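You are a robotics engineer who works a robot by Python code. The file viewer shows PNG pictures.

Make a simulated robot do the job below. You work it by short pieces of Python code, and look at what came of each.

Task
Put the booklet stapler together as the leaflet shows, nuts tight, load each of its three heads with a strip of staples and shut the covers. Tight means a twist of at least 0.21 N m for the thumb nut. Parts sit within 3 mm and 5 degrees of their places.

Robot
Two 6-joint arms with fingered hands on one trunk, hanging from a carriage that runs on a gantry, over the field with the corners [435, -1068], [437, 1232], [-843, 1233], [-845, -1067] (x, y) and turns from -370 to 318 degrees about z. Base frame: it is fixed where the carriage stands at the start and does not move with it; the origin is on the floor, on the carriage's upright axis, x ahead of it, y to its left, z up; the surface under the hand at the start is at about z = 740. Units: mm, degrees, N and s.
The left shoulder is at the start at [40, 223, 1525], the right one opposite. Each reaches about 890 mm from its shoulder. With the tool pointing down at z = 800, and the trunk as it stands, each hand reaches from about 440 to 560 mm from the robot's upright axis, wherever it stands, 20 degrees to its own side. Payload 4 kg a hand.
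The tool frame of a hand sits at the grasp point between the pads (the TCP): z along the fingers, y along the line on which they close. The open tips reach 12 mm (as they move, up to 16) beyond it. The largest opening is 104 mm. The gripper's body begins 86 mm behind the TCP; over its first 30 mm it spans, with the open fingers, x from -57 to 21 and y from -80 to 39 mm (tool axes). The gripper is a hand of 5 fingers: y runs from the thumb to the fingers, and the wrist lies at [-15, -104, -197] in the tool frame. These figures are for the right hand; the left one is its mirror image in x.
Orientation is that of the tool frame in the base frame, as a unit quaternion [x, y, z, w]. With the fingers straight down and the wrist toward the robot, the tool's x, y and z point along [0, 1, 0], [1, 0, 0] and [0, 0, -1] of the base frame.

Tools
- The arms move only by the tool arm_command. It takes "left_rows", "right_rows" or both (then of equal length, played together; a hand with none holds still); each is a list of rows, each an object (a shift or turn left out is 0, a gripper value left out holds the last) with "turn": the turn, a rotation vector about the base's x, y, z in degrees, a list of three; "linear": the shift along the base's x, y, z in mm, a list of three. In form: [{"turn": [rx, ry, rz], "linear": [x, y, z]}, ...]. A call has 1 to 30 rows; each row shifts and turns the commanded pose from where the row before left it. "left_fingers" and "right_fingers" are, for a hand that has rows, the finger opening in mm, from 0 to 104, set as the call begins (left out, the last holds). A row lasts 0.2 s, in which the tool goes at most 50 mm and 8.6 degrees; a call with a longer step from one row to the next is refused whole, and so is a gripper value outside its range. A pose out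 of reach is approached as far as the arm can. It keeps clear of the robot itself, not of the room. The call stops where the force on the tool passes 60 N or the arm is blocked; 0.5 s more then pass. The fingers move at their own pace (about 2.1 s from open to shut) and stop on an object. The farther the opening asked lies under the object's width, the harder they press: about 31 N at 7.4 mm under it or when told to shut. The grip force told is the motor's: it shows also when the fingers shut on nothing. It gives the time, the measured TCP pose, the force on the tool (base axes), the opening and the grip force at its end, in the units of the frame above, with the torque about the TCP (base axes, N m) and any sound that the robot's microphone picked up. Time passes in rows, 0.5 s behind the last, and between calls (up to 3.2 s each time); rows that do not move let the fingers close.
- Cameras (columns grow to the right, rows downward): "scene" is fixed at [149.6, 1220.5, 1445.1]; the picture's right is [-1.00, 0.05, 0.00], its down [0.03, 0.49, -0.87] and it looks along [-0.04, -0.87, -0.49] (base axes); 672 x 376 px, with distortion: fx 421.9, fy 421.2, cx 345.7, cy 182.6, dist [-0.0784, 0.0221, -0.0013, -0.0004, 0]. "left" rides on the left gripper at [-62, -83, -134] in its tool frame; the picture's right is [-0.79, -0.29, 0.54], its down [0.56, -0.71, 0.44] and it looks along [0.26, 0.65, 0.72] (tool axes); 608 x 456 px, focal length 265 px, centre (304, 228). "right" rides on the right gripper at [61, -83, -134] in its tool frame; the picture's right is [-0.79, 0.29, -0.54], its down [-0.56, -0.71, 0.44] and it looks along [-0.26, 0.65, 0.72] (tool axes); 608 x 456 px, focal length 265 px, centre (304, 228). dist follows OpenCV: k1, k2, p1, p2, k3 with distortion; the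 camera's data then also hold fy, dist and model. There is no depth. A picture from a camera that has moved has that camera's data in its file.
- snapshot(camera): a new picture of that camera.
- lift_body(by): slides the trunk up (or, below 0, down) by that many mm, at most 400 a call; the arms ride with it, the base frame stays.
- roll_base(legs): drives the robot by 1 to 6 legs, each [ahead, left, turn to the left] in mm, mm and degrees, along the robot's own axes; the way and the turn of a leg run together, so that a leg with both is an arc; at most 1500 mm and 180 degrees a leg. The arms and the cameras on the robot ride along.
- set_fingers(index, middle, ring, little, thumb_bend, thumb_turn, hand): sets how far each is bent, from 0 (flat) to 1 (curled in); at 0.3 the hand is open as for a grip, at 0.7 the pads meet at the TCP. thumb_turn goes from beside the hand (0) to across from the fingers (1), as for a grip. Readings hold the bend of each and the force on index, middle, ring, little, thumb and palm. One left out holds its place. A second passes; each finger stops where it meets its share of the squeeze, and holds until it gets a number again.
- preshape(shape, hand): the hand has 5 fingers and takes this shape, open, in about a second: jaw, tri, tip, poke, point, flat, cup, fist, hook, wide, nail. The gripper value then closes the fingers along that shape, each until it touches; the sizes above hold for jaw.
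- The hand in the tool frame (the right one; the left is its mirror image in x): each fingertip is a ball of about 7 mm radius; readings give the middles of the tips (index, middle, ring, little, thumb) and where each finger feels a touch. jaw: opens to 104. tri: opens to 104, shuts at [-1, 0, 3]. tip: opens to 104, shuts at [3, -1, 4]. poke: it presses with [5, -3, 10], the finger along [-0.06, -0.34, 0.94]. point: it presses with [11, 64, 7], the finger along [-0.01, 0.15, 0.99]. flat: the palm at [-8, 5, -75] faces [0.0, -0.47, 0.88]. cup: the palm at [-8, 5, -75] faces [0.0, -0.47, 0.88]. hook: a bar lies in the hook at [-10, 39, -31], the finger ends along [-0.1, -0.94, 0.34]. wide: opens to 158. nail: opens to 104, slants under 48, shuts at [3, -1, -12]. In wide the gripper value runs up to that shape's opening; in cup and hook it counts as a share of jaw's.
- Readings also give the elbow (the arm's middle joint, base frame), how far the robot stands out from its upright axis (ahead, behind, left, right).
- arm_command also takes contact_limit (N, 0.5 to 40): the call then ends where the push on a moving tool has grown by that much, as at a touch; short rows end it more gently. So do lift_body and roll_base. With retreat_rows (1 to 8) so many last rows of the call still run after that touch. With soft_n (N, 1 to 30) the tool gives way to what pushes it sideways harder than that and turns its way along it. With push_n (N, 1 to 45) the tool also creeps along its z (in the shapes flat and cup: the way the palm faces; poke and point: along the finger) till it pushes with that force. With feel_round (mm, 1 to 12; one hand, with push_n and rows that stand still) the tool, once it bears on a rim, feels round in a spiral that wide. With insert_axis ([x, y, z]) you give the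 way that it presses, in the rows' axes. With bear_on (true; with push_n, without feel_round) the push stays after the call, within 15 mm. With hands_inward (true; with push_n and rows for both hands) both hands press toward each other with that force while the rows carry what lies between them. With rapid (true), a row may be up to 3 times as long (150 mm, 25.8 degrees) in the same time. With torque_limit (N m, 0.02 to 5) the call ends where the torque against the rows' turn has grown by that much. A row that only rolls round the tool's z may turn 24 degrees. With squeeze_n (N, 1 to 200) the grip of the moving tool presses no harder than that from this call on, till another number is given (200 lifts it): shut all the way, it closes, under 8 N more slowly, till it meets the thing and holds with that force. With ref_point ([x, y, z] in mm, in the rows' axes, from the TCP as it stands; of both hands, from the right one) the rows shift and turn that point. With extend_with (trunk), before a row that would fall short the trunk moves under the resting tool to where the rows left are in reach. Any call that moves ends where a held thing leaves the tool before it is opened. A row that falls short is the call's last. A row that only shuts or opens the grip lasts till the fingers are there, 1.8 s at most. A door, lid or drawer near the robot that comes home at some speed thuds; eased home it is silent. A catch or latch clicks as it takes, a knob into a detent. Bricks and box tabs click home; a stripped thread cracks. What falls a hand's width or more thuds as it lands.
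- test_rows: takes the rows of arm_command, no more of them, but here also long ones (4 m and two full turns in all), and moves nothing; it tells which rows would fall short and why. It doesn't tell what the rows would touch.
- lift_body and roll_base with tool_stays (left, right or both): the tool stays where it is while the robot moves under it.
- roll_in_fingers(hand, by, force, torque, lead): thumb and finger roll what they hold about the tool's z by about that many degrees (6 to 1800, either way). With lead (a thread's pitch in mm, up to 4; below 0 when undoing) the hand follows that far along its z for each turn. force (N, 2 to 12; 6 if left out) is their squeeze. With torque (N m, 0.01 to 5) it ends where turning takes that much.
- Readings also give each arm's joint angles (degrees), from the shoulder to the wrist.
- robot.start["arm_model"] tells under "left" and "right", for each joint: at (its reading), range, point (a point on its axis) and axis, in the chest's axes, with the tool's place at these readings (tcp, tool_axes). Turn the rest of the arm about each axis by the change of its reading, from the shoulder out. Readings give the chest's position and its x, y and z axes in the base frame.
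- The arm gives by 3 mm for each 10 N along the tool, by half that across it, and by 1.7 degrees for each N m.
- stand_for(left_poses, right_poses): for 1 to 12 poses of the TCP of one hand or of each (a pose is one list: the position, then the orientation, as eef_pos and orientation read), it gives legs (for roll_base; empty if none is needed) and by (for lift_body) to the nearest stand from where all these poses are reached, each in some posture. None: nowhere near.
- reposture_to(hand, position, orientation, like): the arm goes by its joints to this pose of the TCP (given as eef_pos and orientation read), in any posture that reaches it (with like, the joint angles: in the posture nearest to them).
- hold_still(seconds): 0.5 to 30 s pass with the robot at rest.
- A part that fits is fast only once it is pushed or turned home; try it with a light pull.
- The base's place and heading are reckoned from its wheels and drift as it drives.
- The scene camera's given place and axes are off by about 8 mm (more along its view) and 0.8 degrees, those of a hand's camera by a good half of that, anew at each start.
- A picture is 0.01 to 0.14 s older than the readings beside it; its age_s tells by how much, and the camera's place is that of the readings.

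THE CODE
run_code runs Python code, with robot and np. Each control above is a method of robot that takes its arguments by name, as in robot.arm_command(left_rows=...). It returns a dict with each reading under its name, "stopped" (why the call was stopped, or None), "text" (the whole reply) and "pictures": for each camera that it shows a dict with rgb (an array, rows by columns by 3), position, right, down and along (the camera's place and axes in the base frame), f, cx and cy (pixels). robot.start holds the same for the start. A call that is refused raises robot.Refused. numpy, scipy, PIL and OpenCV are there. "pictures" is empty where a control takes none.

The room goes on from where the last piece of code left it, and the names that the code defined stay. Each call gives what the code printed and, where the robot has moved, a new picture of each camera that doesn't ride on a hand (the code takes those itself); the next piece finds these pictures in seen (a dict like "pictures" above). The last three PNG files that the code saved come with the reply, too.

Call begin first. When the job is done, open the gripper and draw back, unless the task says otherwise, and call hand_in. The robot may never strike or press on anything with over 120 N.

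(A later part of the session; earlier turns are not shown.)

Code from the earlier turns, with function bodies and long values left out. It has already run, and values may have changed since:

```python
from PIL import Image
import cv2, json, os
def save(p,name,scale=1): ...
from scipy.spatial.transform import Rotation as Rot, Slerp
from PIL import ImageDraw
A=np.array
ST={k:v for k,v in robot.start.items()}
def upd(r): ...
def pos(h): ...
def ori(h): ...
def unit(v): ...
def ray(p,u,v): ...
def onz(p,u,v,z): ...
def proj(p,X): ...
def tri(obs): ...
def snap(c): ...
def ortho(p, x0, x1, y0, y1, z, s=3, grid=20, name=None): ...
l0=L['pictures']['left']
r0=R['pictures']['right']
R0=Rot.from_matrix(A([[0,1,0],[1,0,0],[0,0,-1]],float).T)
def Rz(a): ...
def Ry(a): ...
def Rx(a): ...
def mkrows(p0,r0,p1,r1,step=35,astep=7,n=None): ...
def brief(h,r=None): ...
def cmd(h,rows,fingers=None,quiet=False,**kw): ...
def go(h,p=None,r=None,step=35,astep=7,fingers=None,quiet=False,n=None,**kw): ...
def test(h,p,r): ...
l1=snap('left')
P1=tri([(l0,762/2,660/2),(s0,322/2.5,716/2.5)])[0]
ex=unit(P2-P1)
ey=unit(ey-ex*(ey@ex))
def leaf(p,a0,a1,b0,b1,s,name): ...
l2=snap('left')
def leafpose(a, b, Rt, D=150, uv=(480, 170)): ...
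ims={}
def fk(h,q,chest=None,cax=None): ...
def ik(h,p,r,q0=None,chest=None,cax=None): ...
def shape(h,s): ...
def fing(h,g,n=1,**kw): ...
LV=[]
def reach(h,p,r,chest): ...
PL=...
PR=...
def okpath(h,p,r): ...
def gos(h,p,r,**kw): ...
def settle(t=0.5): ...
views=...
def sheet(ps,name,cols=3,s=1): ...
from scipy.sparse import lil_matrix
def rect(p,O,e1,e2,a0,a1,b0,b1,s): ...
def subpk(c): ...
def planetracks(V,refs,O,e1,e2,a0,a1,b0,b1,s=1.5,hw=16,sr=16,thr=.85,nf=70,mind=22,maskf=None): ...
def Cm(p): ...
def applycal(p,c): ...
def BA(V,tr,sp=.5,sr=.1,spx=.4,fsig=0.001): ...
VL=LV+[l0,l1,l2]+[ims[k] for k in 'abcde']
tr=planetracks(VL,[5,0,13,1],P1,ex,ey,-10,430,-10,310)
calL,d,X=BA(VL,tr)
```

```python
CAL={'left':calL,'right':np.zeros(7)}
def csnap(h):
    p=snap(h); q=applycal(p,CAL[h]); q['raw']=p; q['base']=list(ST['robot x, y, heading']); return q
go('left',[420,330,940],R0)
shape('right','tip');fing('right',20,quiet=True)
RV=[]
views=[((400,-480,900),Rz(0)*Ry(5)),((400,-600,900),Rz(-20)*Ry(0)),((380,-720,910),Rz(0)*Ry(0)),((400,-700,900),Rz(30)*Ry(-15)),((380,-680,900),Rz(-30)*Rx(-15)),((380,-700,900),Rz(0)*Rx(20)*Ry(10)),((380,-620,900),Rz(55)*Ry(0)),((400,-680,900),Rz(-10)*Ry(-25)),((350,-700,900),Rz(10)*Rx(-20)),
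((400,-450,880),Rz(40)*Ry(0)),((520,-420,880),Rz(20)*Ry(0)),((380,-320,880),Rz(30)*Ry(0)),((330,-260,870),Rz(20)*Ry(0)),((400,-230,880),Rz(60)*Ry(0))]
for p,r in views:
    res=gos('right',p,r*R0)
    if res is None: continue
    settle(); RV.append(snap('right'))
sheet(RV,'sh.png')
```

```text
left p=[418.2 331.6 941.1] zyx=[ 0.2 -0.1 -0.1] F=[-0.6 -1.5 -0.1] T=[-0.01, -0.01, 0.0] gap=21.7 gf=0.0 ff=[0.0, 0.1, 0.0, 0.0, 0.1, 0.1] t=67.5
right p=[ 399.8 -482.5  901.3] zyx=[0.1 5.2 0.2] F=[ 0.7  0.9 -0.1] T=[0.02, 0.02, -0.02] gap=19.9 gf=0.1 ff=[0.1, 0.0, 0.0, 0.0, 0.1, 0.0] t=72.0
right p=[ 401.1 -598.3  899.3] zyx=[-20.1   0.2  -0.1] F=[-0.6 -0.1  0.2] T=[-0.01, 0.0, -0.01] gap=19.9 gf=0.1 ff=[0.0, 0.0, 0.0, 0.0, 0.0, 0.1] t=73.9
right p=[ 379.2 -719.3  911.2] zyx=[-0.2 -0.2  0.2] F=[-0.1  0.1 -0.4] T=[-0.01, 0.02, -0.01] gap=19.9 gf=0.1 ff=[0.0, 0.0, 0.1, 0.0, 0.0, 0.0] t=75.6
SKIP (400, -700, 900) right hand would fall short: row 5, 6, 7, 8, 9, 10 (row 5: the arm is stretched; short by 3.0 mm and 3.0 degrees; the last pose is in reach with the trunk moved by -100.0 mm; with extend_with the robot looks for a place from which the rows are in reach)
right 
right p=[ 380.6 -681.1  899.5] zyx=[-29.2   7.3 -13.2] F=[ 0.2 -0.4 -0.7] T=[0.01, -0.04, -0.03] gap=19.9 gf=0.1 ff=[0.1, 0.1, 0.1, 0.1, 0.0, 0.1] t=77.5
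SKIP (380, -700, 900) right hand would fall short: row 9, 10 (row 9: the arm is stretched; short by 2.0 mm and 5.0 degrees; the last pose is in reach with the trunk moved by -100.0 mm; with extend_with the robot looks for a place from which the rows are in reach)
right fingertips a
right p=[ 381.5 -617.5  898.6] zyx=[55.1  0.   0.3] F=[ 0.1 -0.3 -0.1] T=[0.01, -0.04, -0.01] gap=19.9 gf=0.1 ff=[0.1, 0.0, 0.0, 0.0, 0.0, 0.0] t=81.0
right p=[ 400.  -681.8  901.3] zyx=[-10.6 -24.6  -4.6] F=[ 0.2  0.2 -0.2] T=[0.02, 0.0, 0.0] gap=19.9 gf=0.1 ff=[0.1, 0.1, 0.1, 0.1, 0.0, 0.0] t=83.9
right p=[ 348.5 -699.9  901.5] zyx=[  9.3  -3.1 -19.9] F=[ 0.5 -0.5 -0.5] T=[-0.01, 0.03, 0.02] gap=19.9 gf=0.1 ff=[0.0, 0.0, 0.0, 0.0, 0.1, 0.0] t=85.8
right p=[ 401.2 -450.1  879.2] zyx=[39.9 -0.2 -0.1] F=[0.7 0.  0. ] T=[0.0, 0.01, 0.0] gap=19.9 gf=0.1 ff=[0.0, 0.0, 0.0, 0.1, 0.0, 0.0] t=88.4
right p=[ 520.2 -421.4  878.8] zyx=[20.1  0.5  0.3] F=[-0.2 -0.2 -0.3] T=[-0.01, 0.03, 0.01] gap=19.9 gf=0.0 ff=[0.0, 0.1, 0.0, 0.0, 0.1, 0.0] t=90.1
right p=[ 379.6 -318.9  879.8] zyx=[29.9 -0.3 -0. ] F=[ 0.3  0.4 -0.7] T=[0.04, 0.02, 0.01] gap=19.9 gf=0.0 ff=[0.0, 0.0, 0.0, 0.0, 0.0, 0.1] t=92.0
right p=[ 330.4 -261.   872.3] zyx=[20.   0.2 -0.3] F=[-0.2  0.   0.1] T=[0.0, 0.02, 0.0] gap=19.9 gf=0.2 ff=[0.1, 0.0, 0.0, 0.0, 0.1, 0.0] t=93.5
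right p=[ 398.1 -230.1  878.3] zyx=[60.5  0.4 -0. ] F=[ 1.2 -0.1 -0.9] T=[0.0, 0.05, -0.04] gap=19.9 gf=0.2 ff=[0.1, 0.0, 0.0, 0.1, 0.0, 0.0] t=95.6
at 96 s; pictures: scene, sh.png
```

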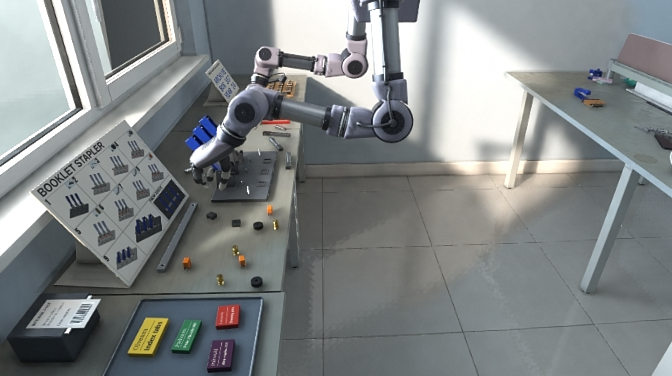

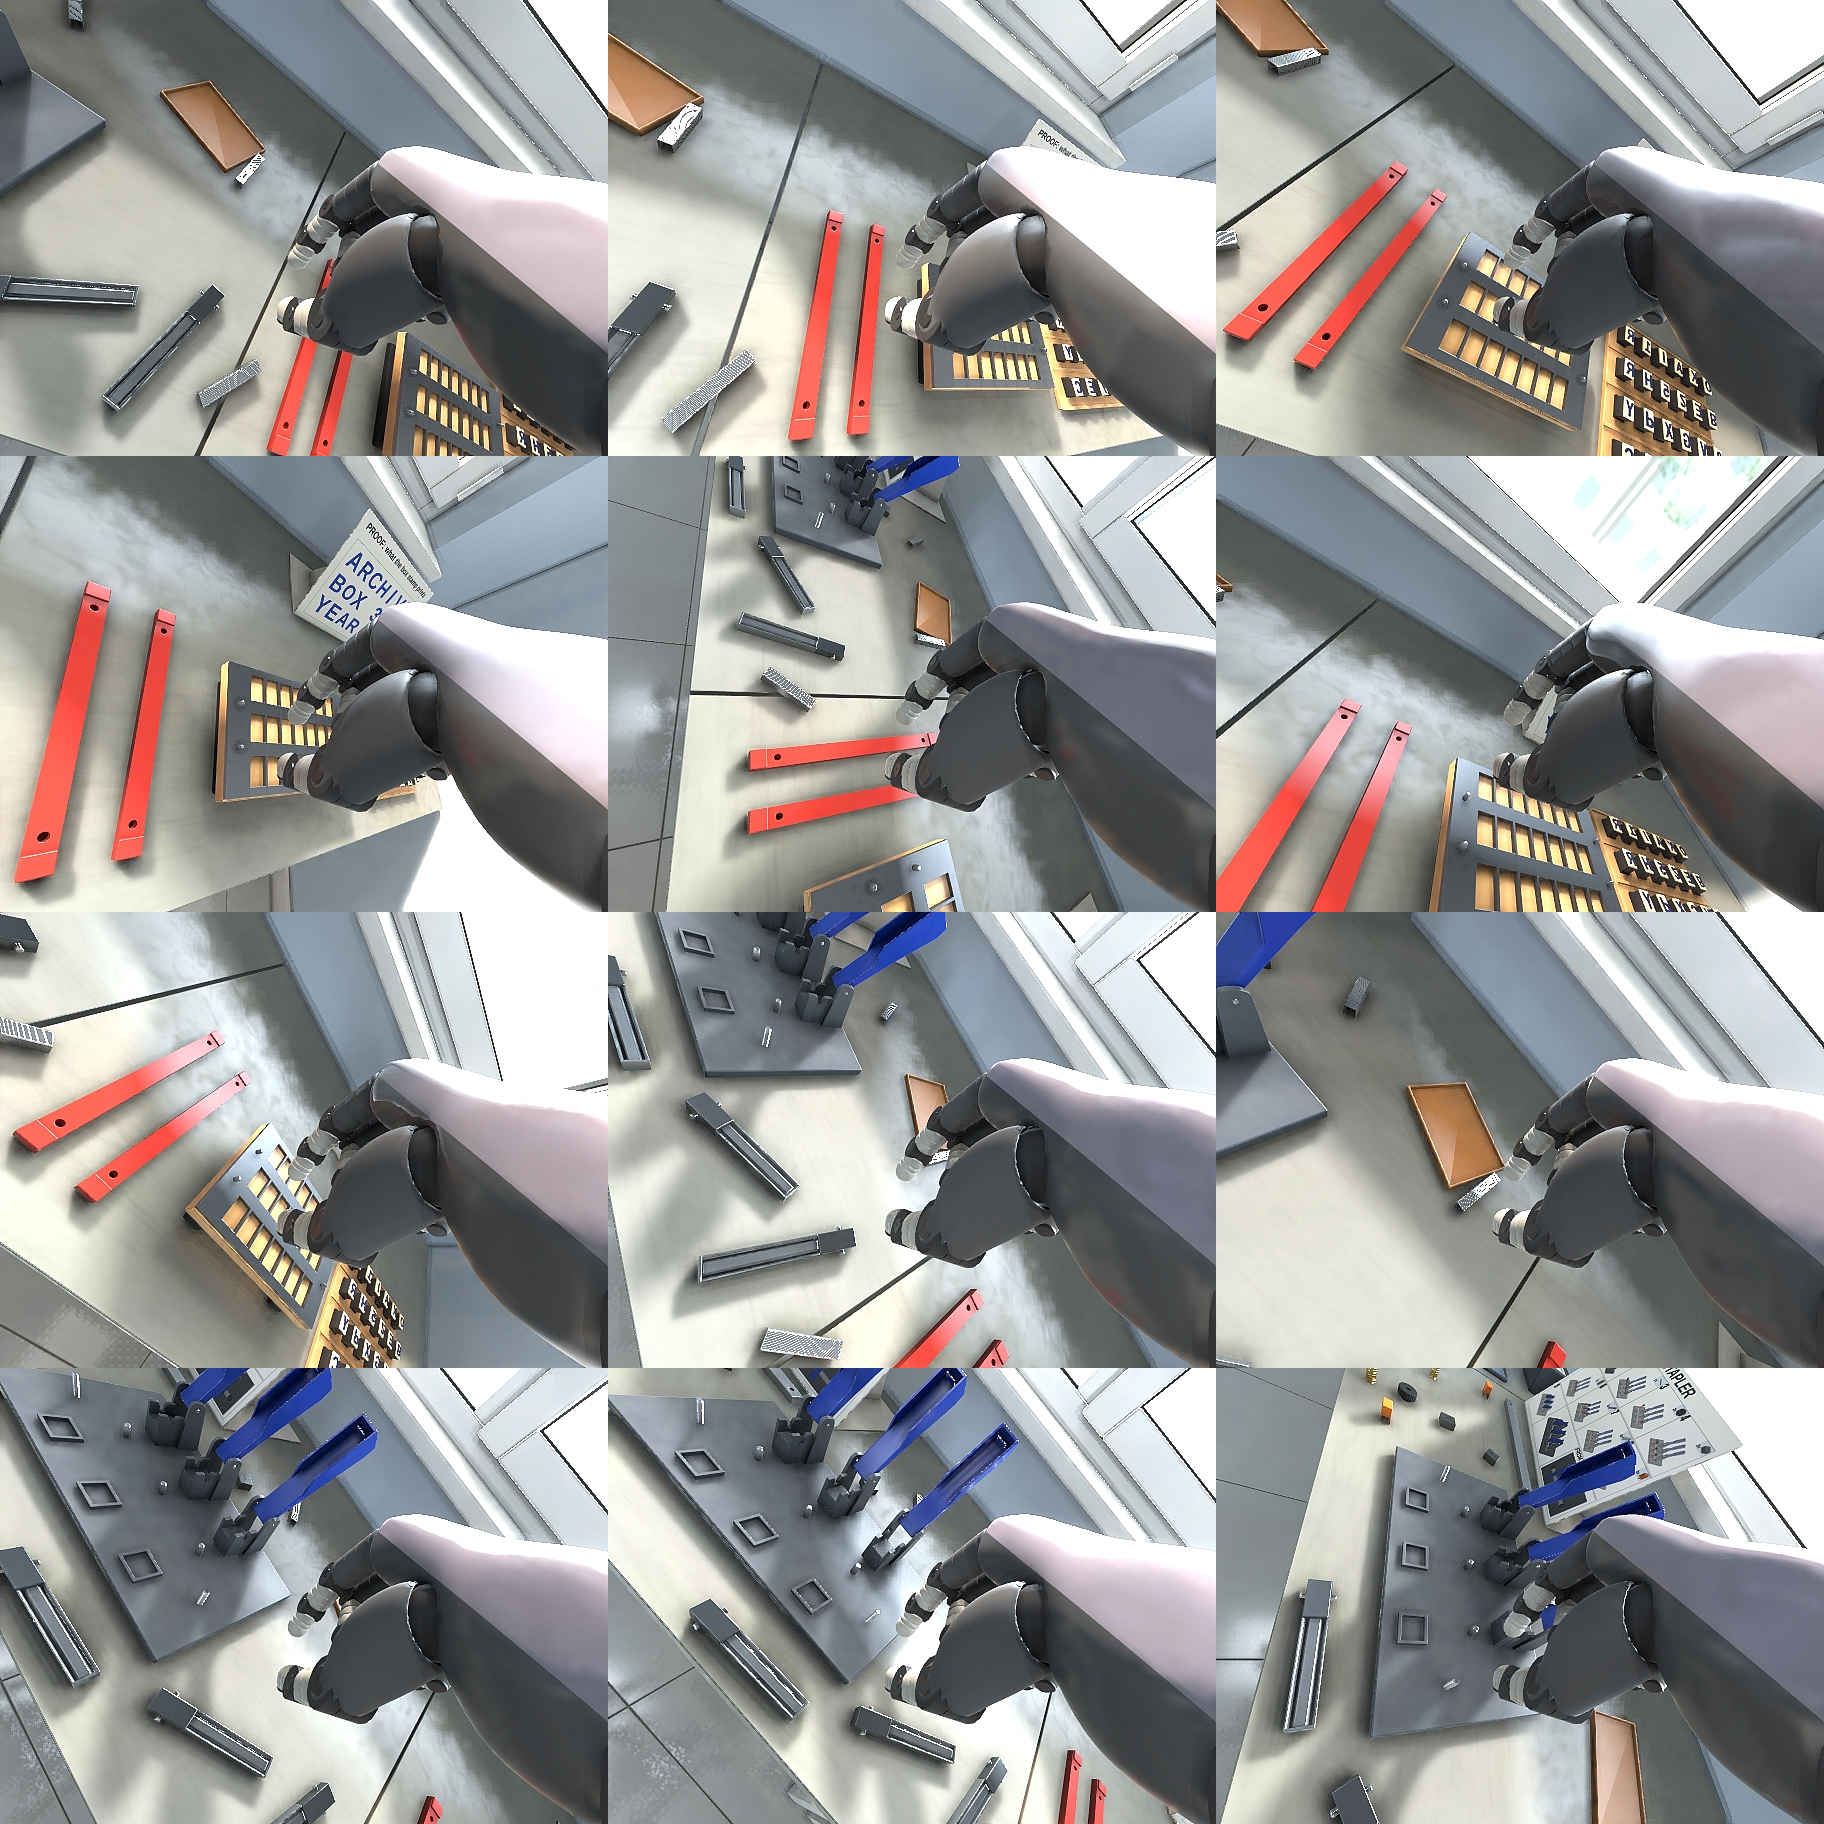

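```python
VR=RV+[r0]
E1=A([0,-1,0.]);E2=A([1,0,0.])
tr2=planetracks(VR,[4,7,9,1,2,11],A([0,0,762.]),E1,E2,-130,720,250,720,s=1.5,hw=14,sr=16,thr=.8,nf=80,mind=18)
tr3=planetracks(VR,[2,5,6],A([0,0,785.]),E1,E2,700,900,280,600,s=1.5,hw=16,sr=12,thr=.8,nf=40,mind=18)
print(len(tr2),len(tr3))
calR,d,X=BA(VR,tr2+tr3)
print(np.round(X[::4],1))
```

```text
78 59
obs 625 med px 0.24424965059772163 cal [0.7, -0.14, 2.49, -0.1, 0.27, 0.03, 0.0] sd [0.71, 0.66, 0.78, 0.08, 0.08, 0.07, 0.0]
view rms [0.26, 0.29, 0.34, 0.04, 0.06, 0.06] [62 67 75 42 47 48 70 42 17 30 13 23 89]
[[ 510.1 -583.9  749.8]
 [ 559.7 -386.5  748.9]
 [ 310.5 -632.5  745.6]
 [ 411.2 -465.   752.8]
 [ 541.8 -416.9  748.1]
 [ 509.4 -258.8  753. ]
 [ 358.2 -162.1  758.6]
 [ 341.4 -296.6  748.6]
 [ 603.6 -348.7  743.7]
 [ 339.6 -296.7  749.8]
 [ 553.2 -413.6  751.7]
 [ 567.9 -409.6  754.4]
 [ 582.8 -417.8  750.1]
 [ 499.2 -517.4  741.9]
 [ 425.8 -653.6  759.6]
 [ 522.9 -635.9  751.3]
 [ 639.3 -377.5  751.1]
 [ 637.9 -365.3  758.8]
 [ 290.5 -167.9  752.5]
 [ 647.2 -331.4  757.6]
 [ 465.5 -724.1  791.3]
 [ 356.7 -844.   788.6]
 [ 399.6 -723.9  790.6]
 [ 374.5 -864.9  788. ]
 [ 356.9 -746.5  788.9]
 [ 460.3 -758.1  788.9]
 [ 401.5 -845.9  786.2]
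 [ 442.5 -853.7  790.3]
 [ 417.5 -823.   787.4]
 [ 375.  -770.2  787.9]
 [ 375.8 -758.4  787.6]
 [ 356.9 -790.5  789.1]
 [ 400.1 -863.6  789. ]
 [ 400.4 -767.8  789.8]
 [ 449.7 -820.5  789.5]]
at 96 s; pictures: none, as the robot has not moved
```

```python
CAL['right']=calR
RVc=[applycal(p,calR) for p in VR]; LVc=[applycal(p,calL) for p in VL]
def crop(p,X,half=40,s=8,lines=(),pts=(),gamma=1,ticks=True):
    u,v=proj(p,X) if len(X)==3 else X
    u0=int(round(u))-half; v0=int(round(v))-half; n=2*half*s
    uu,vv=np.meshgrid(u0+(np.arange(n)+.5)/s-.5,v0+(np.arange(n)+.5)/s-.5)
    im=cv2.remap(p['rgb'],uu.astype(np.float32),vv.astype(np.float32),cv2.INTER_CUBIC)
    if gamma!=1: im=(255*(im/255.)**gamma).astype(np.uint8)
    im=Image.fromarray(im);d=ImageDraw.Draw(im,'RGBA')
    T=lambda w:((A(w)-[u0,v0]+.5)*s)
    if ticks:
        for k in range(-(-u0//10)*10,u0+2*half,10): x=T((k,0))[0]; d.line([(x,0),(x,8)],fill=(255,255,0)); d.text((x-8,9),str(k),fill=(255,255,0))
        for k in range(-(-v0//10)*10,v0+2*half,10): y=T((0,k))[1]; d.line([(0,y),(8,y)],fill=(255,255,0)); d.text((10,y-5),str(k),fill=(255,255,0))
    for ln in lines:
        col=(255,0,0,170)
        if isinstance(ln,tuple): ln,col=ln
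        d.line([tuple(t) for t in T(proj(p,ln))],fill=col,width=1)
    for q in pts:
        x,y=T(proj(p,q)); d.ellipse([x-2,y-2,x+2,y+2],fill=(0,255,0))
    im.info['o']=(u0,v0,s)
    return im
def orthoG(p,x0,x1,y0,y1,z,s=8,grid=10,gamma=.7):
    q=dict(p);q['rgb']=(255*(p['rgb']/255.)**gamma).astype(np.uint8)
    return ortho(q,x0,x1,y0,y1,z,s,grid)
sheet([orthoG(RVc[k],330,530,-260,120,757,4,20) for k in (9,11)],'a.png',1)
sheet([crop(RVc[k],(470,-160,790),60,7,gamma=.6) for k in (9,7)]+[crop(RVc[11],(470,-70,790),60,7,gamma=.6),crop(LVc[11],(470,20,790),60,7,gamma=.6)],'b.png',2)
```

```text
at 96 s; pictures: a.png, b.png
```

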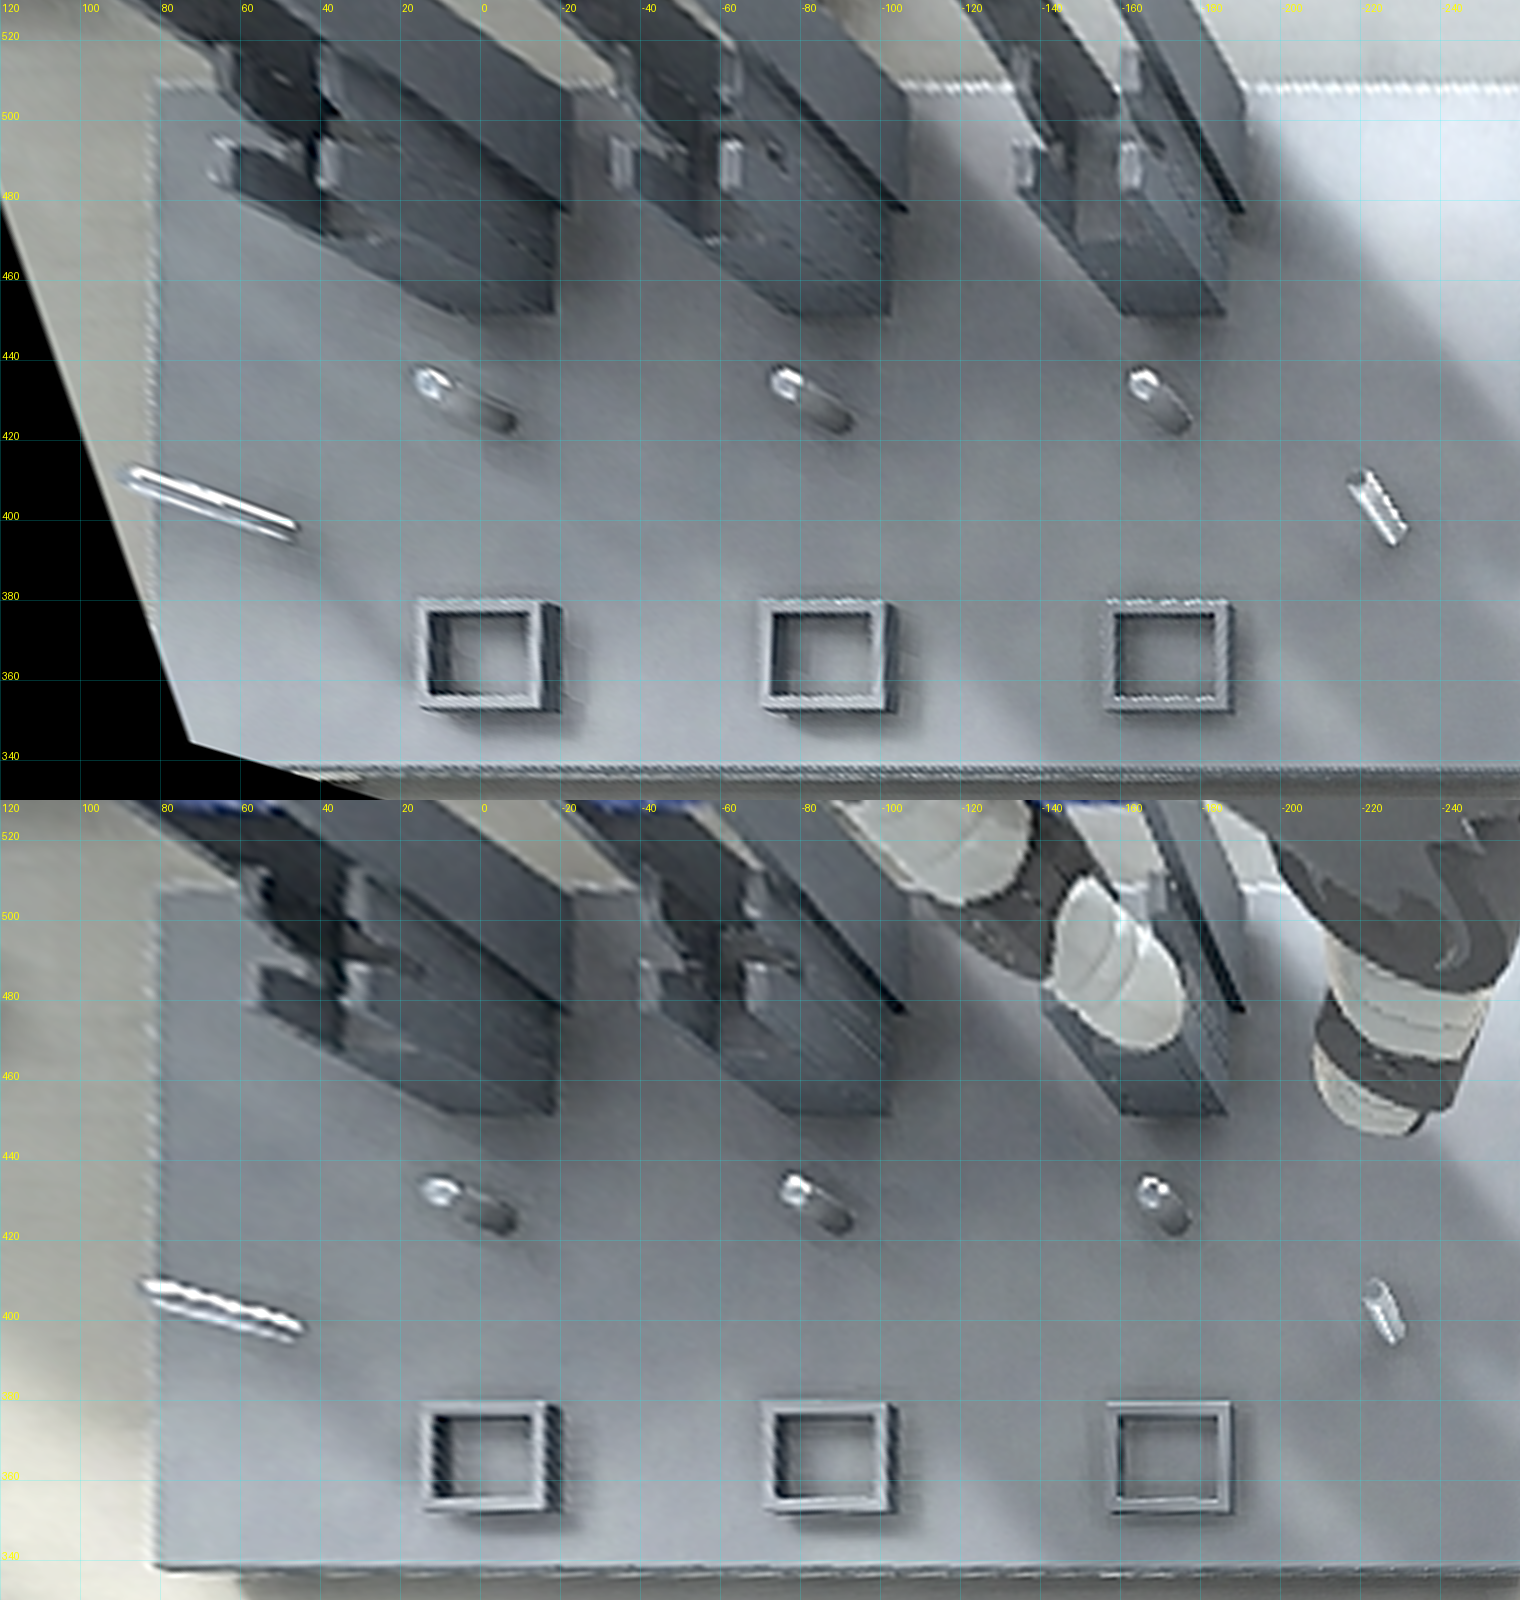

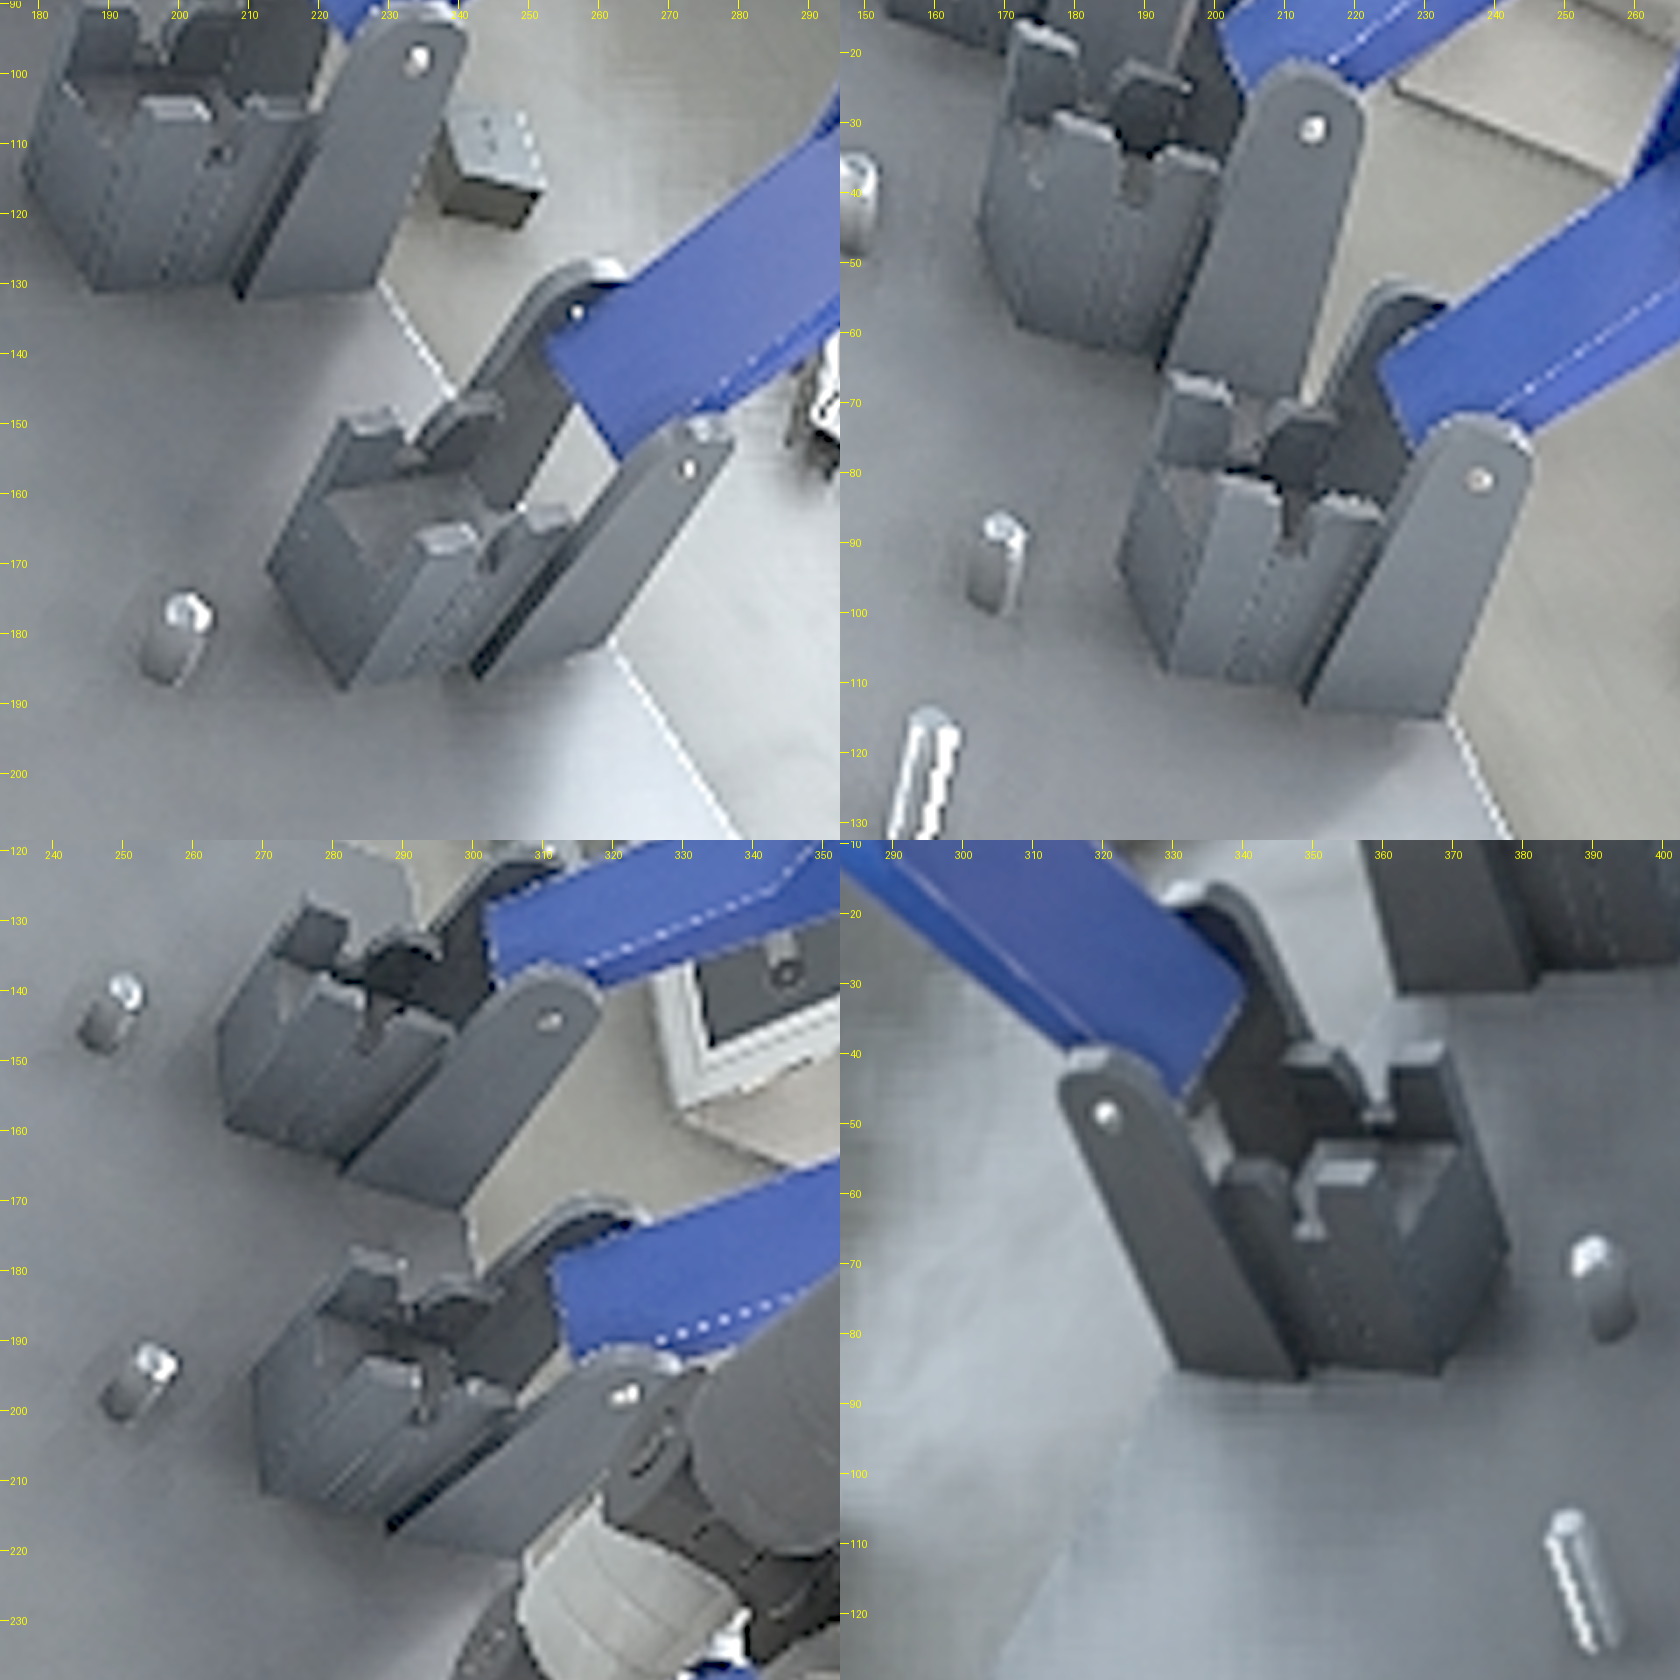

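```python
SH={}
def csheet(items,name,cols=3,half=30,s=8,gamma=.7,lines=(),pts=()):
    ims_=[crop(p,X,half,s,lines,pts,gamma) for p,X in items]; n=2*half*s
    SH[name]=([(p,im.info['o']) for (p,X),im in zip(items,ims_)],cols,n)
    sheet(ims_,name,cols)
def sp(name,x,y):
    L_,cols,n=SH[name]; k=int(y//n)*cols+int(x//n); p,(u0,v0,s)=L_[k]
    return (p,u0+(x%n)/s-.5,v0+(y%n)/s-.5)
def stri(name,*xy):
    X,e=tri([sp(name,*a) for a in xy]); print(np.round(X,1),np.round(e,1)); return X
csheet([(RVc[9],(470,-160,790)),(RVc[7],(470,-160,790)),(RVc[11],(470,-70,790)),(LVc[11],(470,20,790))],'b.png',2,60,7)
print('pin R');stri('b.png',(188,610),(1004,526),(156,1360))
print('hinge R');stri('b.png',(689,469),(1479,479),(626,1394))
print('fork foot R');stri('b.png',(346,690),(1170,673),(262,1492))
csheet([(LVc[11],(396,48,770)),(RVc[9],(396,48,770)),(RVc[11],(396,48,770)),(LVc[11],(366,-3,757)),(RVc[9],(366,-3,757)),(RVc[11],(366,-3,757)),(RVc[7],(396,-228,770)),(RVc[9],(396,-228,770)),(RVc[11],(396,-228,770))],'a.png',3,25,10)
```

```text
pin R
[ 427.7 -141.7  767.9] [26.8 19.7 45.7]
hinge R
[ 493.  -161.2  811.8] [27.4 21.3 47.8]
fork foot R
[ 457.9 -151.3  747.9] [28.6 20.3 48.1]
at 96 s; pictures: b.png, a.png
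```

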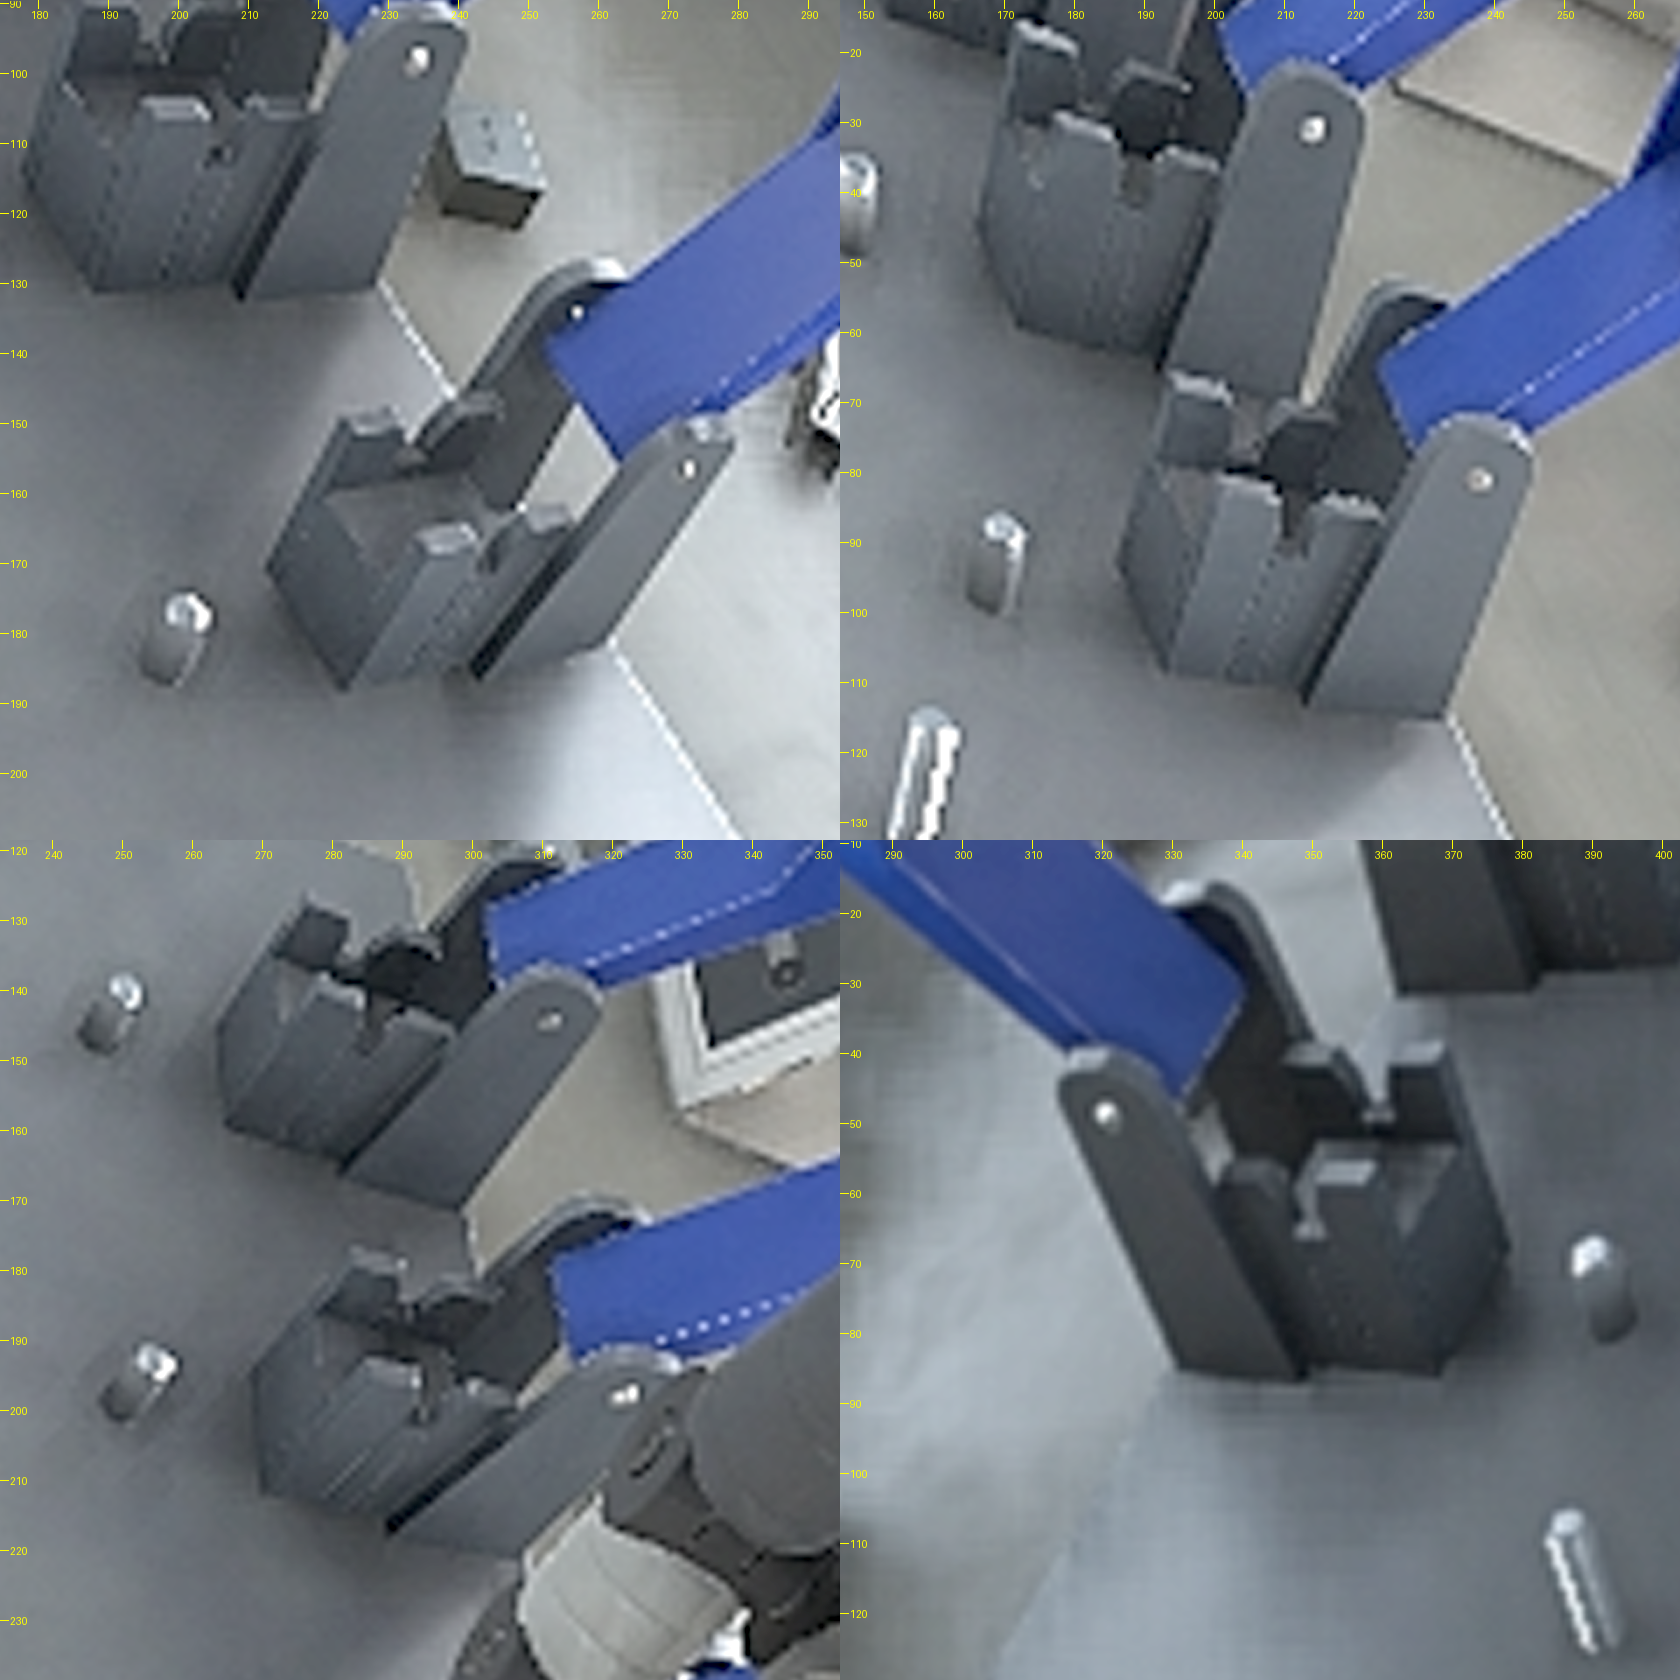

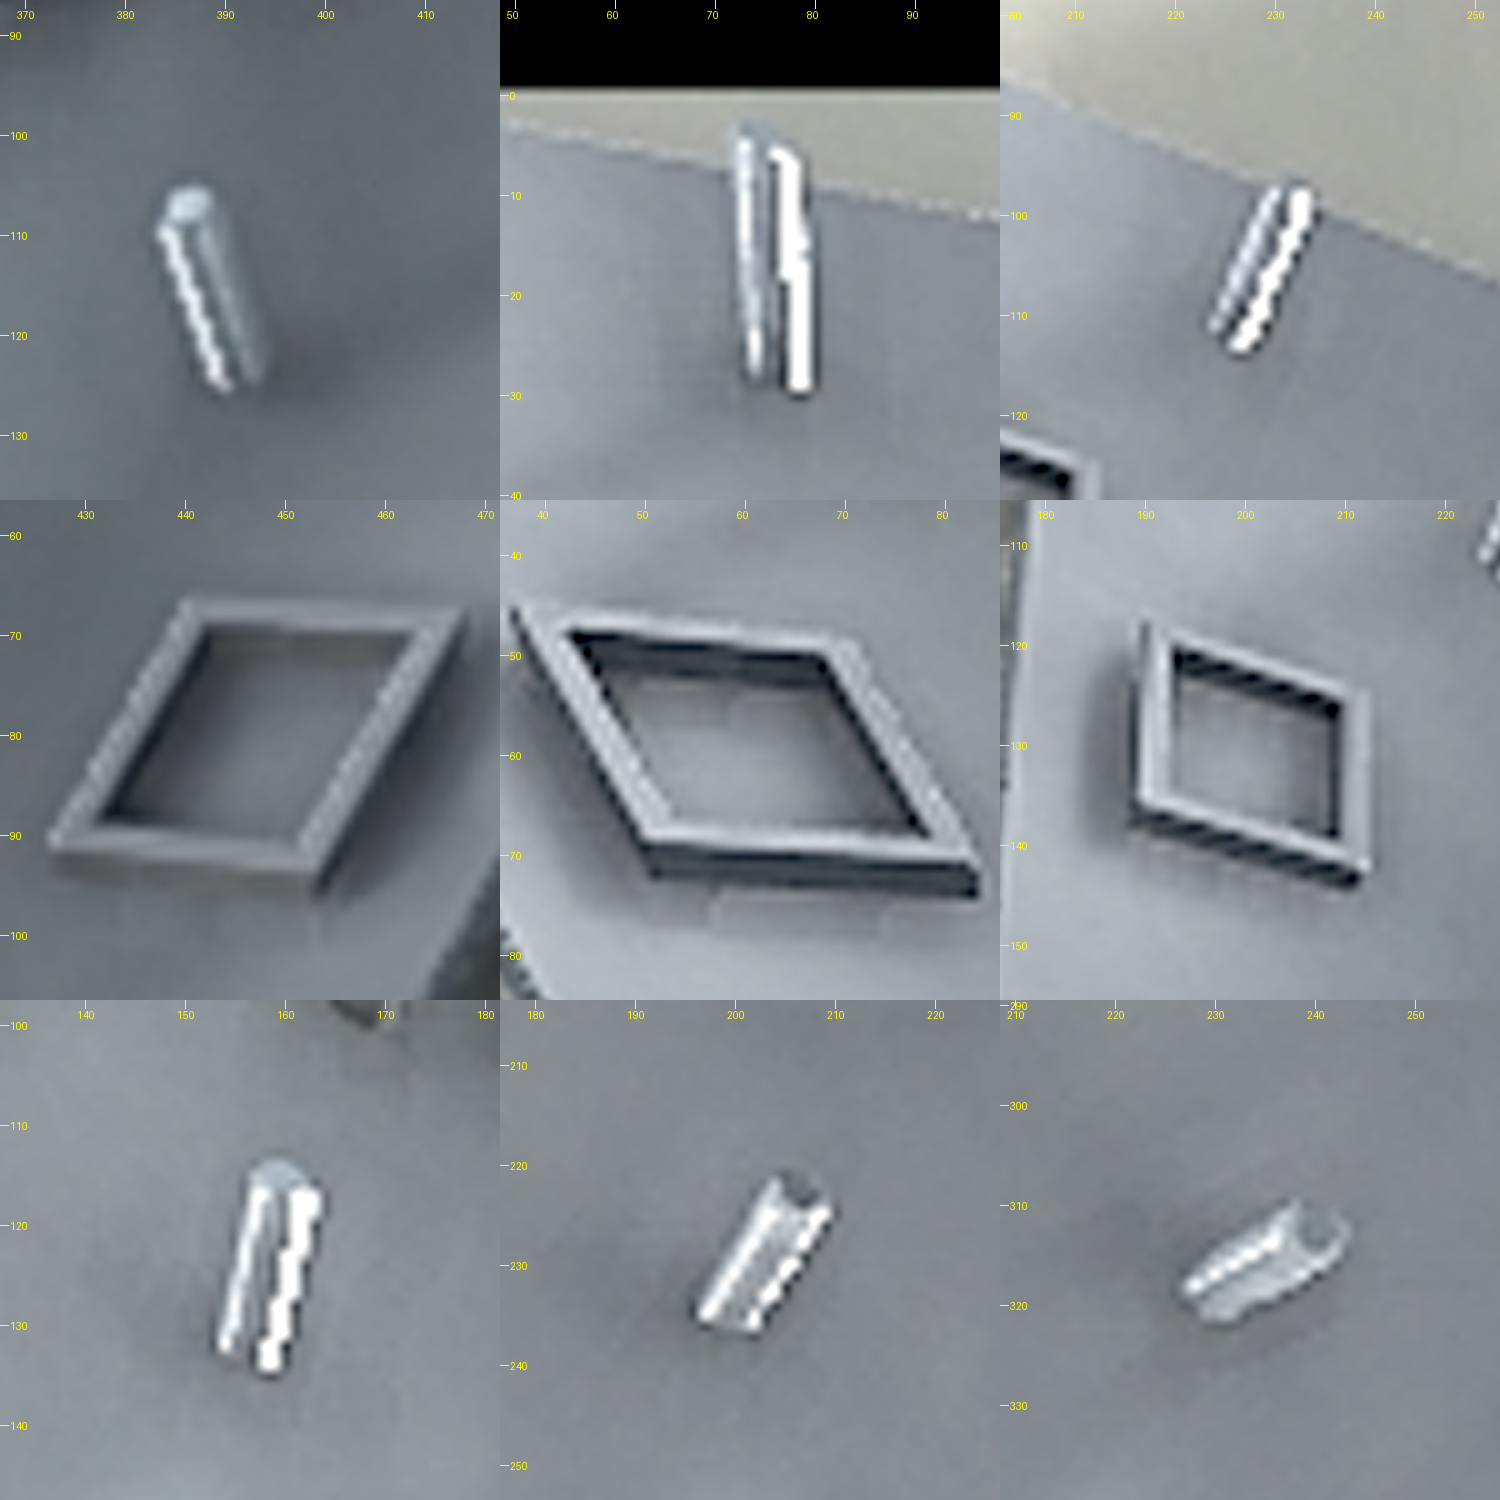

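```python
print('stud L');stri('a.png',(190,205),(765,137),(1290,190))
print('stud R');stri('a.png',(280,1175),(802,1192),(1318,1227))
print('pocket L')
stri('a.png',(185,597),(980,862),(1371,873));stri('a.png',(470,606),(645,838),(1138,803));stri('a.png',(315,868),(510,598),(1146,620));stri('a.png',(45,848),(853,640),(1370,690))
print('inner');stri('a.png',(210,625),(935,837),(1340,838));stri('a.png',(420,632),(675,820),(1172,790));stri('a.png',(298,838),(565,628),(1173,645));stri('a.png',(98,822),(820,653),(1340,705))
print('pin L');stri('b.png',(1592,1255),(125,992))
print('pin R');stri('b.png',(188,610),(1004,526))
print('hinge R');stri('b.png',(689,469),(1479,479))
print('hinge M');stri('b.png',(417,60),(1313,128),(626,1394))
print('fork foot R');stri('b.png',(346,690),(1170,673))
print('fork foot L');stri('b.png',(1510,1248),(226,1127))
print('fork foot M');stri('b.png',(95,292),(1020,327),(262,1492))
```

```text
stud L
[398.7  51.3 780.5] [0.8 0.5 1.2]
stud R
[ 397.8 -227.7  781. ] [0.5 0.3 0.2]
pocket L
[379.5 -18.5 759.8] [0.7 0.5 0.5]
[352.3 -18.7 760. ] [0.2 0.4 0.4]
[352.5  11.8 759.9] [0.6 0.4 0.8]
[379.5  12.3 759.6] [0.5 0.1 0.5]
inner
[375.9 -15.2 760. ] [0.1 0.4 0.5]
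[355.6 -15.5 760. ] [0.  0.2 0.2]
[355.6   8.7 760. ] [0.6 0.3 0.6]
[375.7   8.7 759.7] [0.4 0.6 0.8]
pin L
[426.8  -3.5 769.3] [1. 1.]
pin R
[ 426.  -172.7  770. ] [0.2 0.2]
hinge R
[ 492.4 -191.1  812.2] [0.9 0.9]
hinge M
[ 492.4 -105.8  811.7] [0.6 0.3 0.4]
fork foot R
[ 454.3 -184.6  753.6] [0. 0.]
fork foot L
[453.1 -16.4 755.7] [0.8 0.8]
fork foot M
[ 452.7 -100.6  754.8] [0.3 0.1 0.2]
at 96 s; pictures: none, as the robot has not moved
```

```python
def vis(p,X,m=15):
    u,v=proj(p,X); return m<u<608-m and m<v<456-m and (A(X)-p['position'])@p['along']>0
HANDL=A([[0,160],[215,130],[260,160],[320,240],[335,300],[290,340],[150,340],[0,450]])
def free(p,X,h):
    if not vis(p,X): return False
    u,v=proj(p,X); u=u if h=='left' else 608-u
    return cv2.pointPolygonTest(HANDL.astype(np.float32),(float(u),float(v)),True)<-8
def best(V,X,h,n=3):
    c=[(np.linalg.norm(p['position']-X),k) for k,p in enumerate(V) if free(p,X,h)]
    return [k for _,k in sorted(c)][:n]
it=[]
for X in[(565,392,755),(563,112,755)]:
    ks=best(LVc[:13],A(X),'left',6);print(ks);it+=[(LVc[k],X) for k in ks]
csheet(it,'a.png',3,28,9)
```

```text
[3, 1, 5, 6, 4, 7]
[12, 1, 5, 0, 2, 10]
at 96 s; pictures: none, as the robot has not moved
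```

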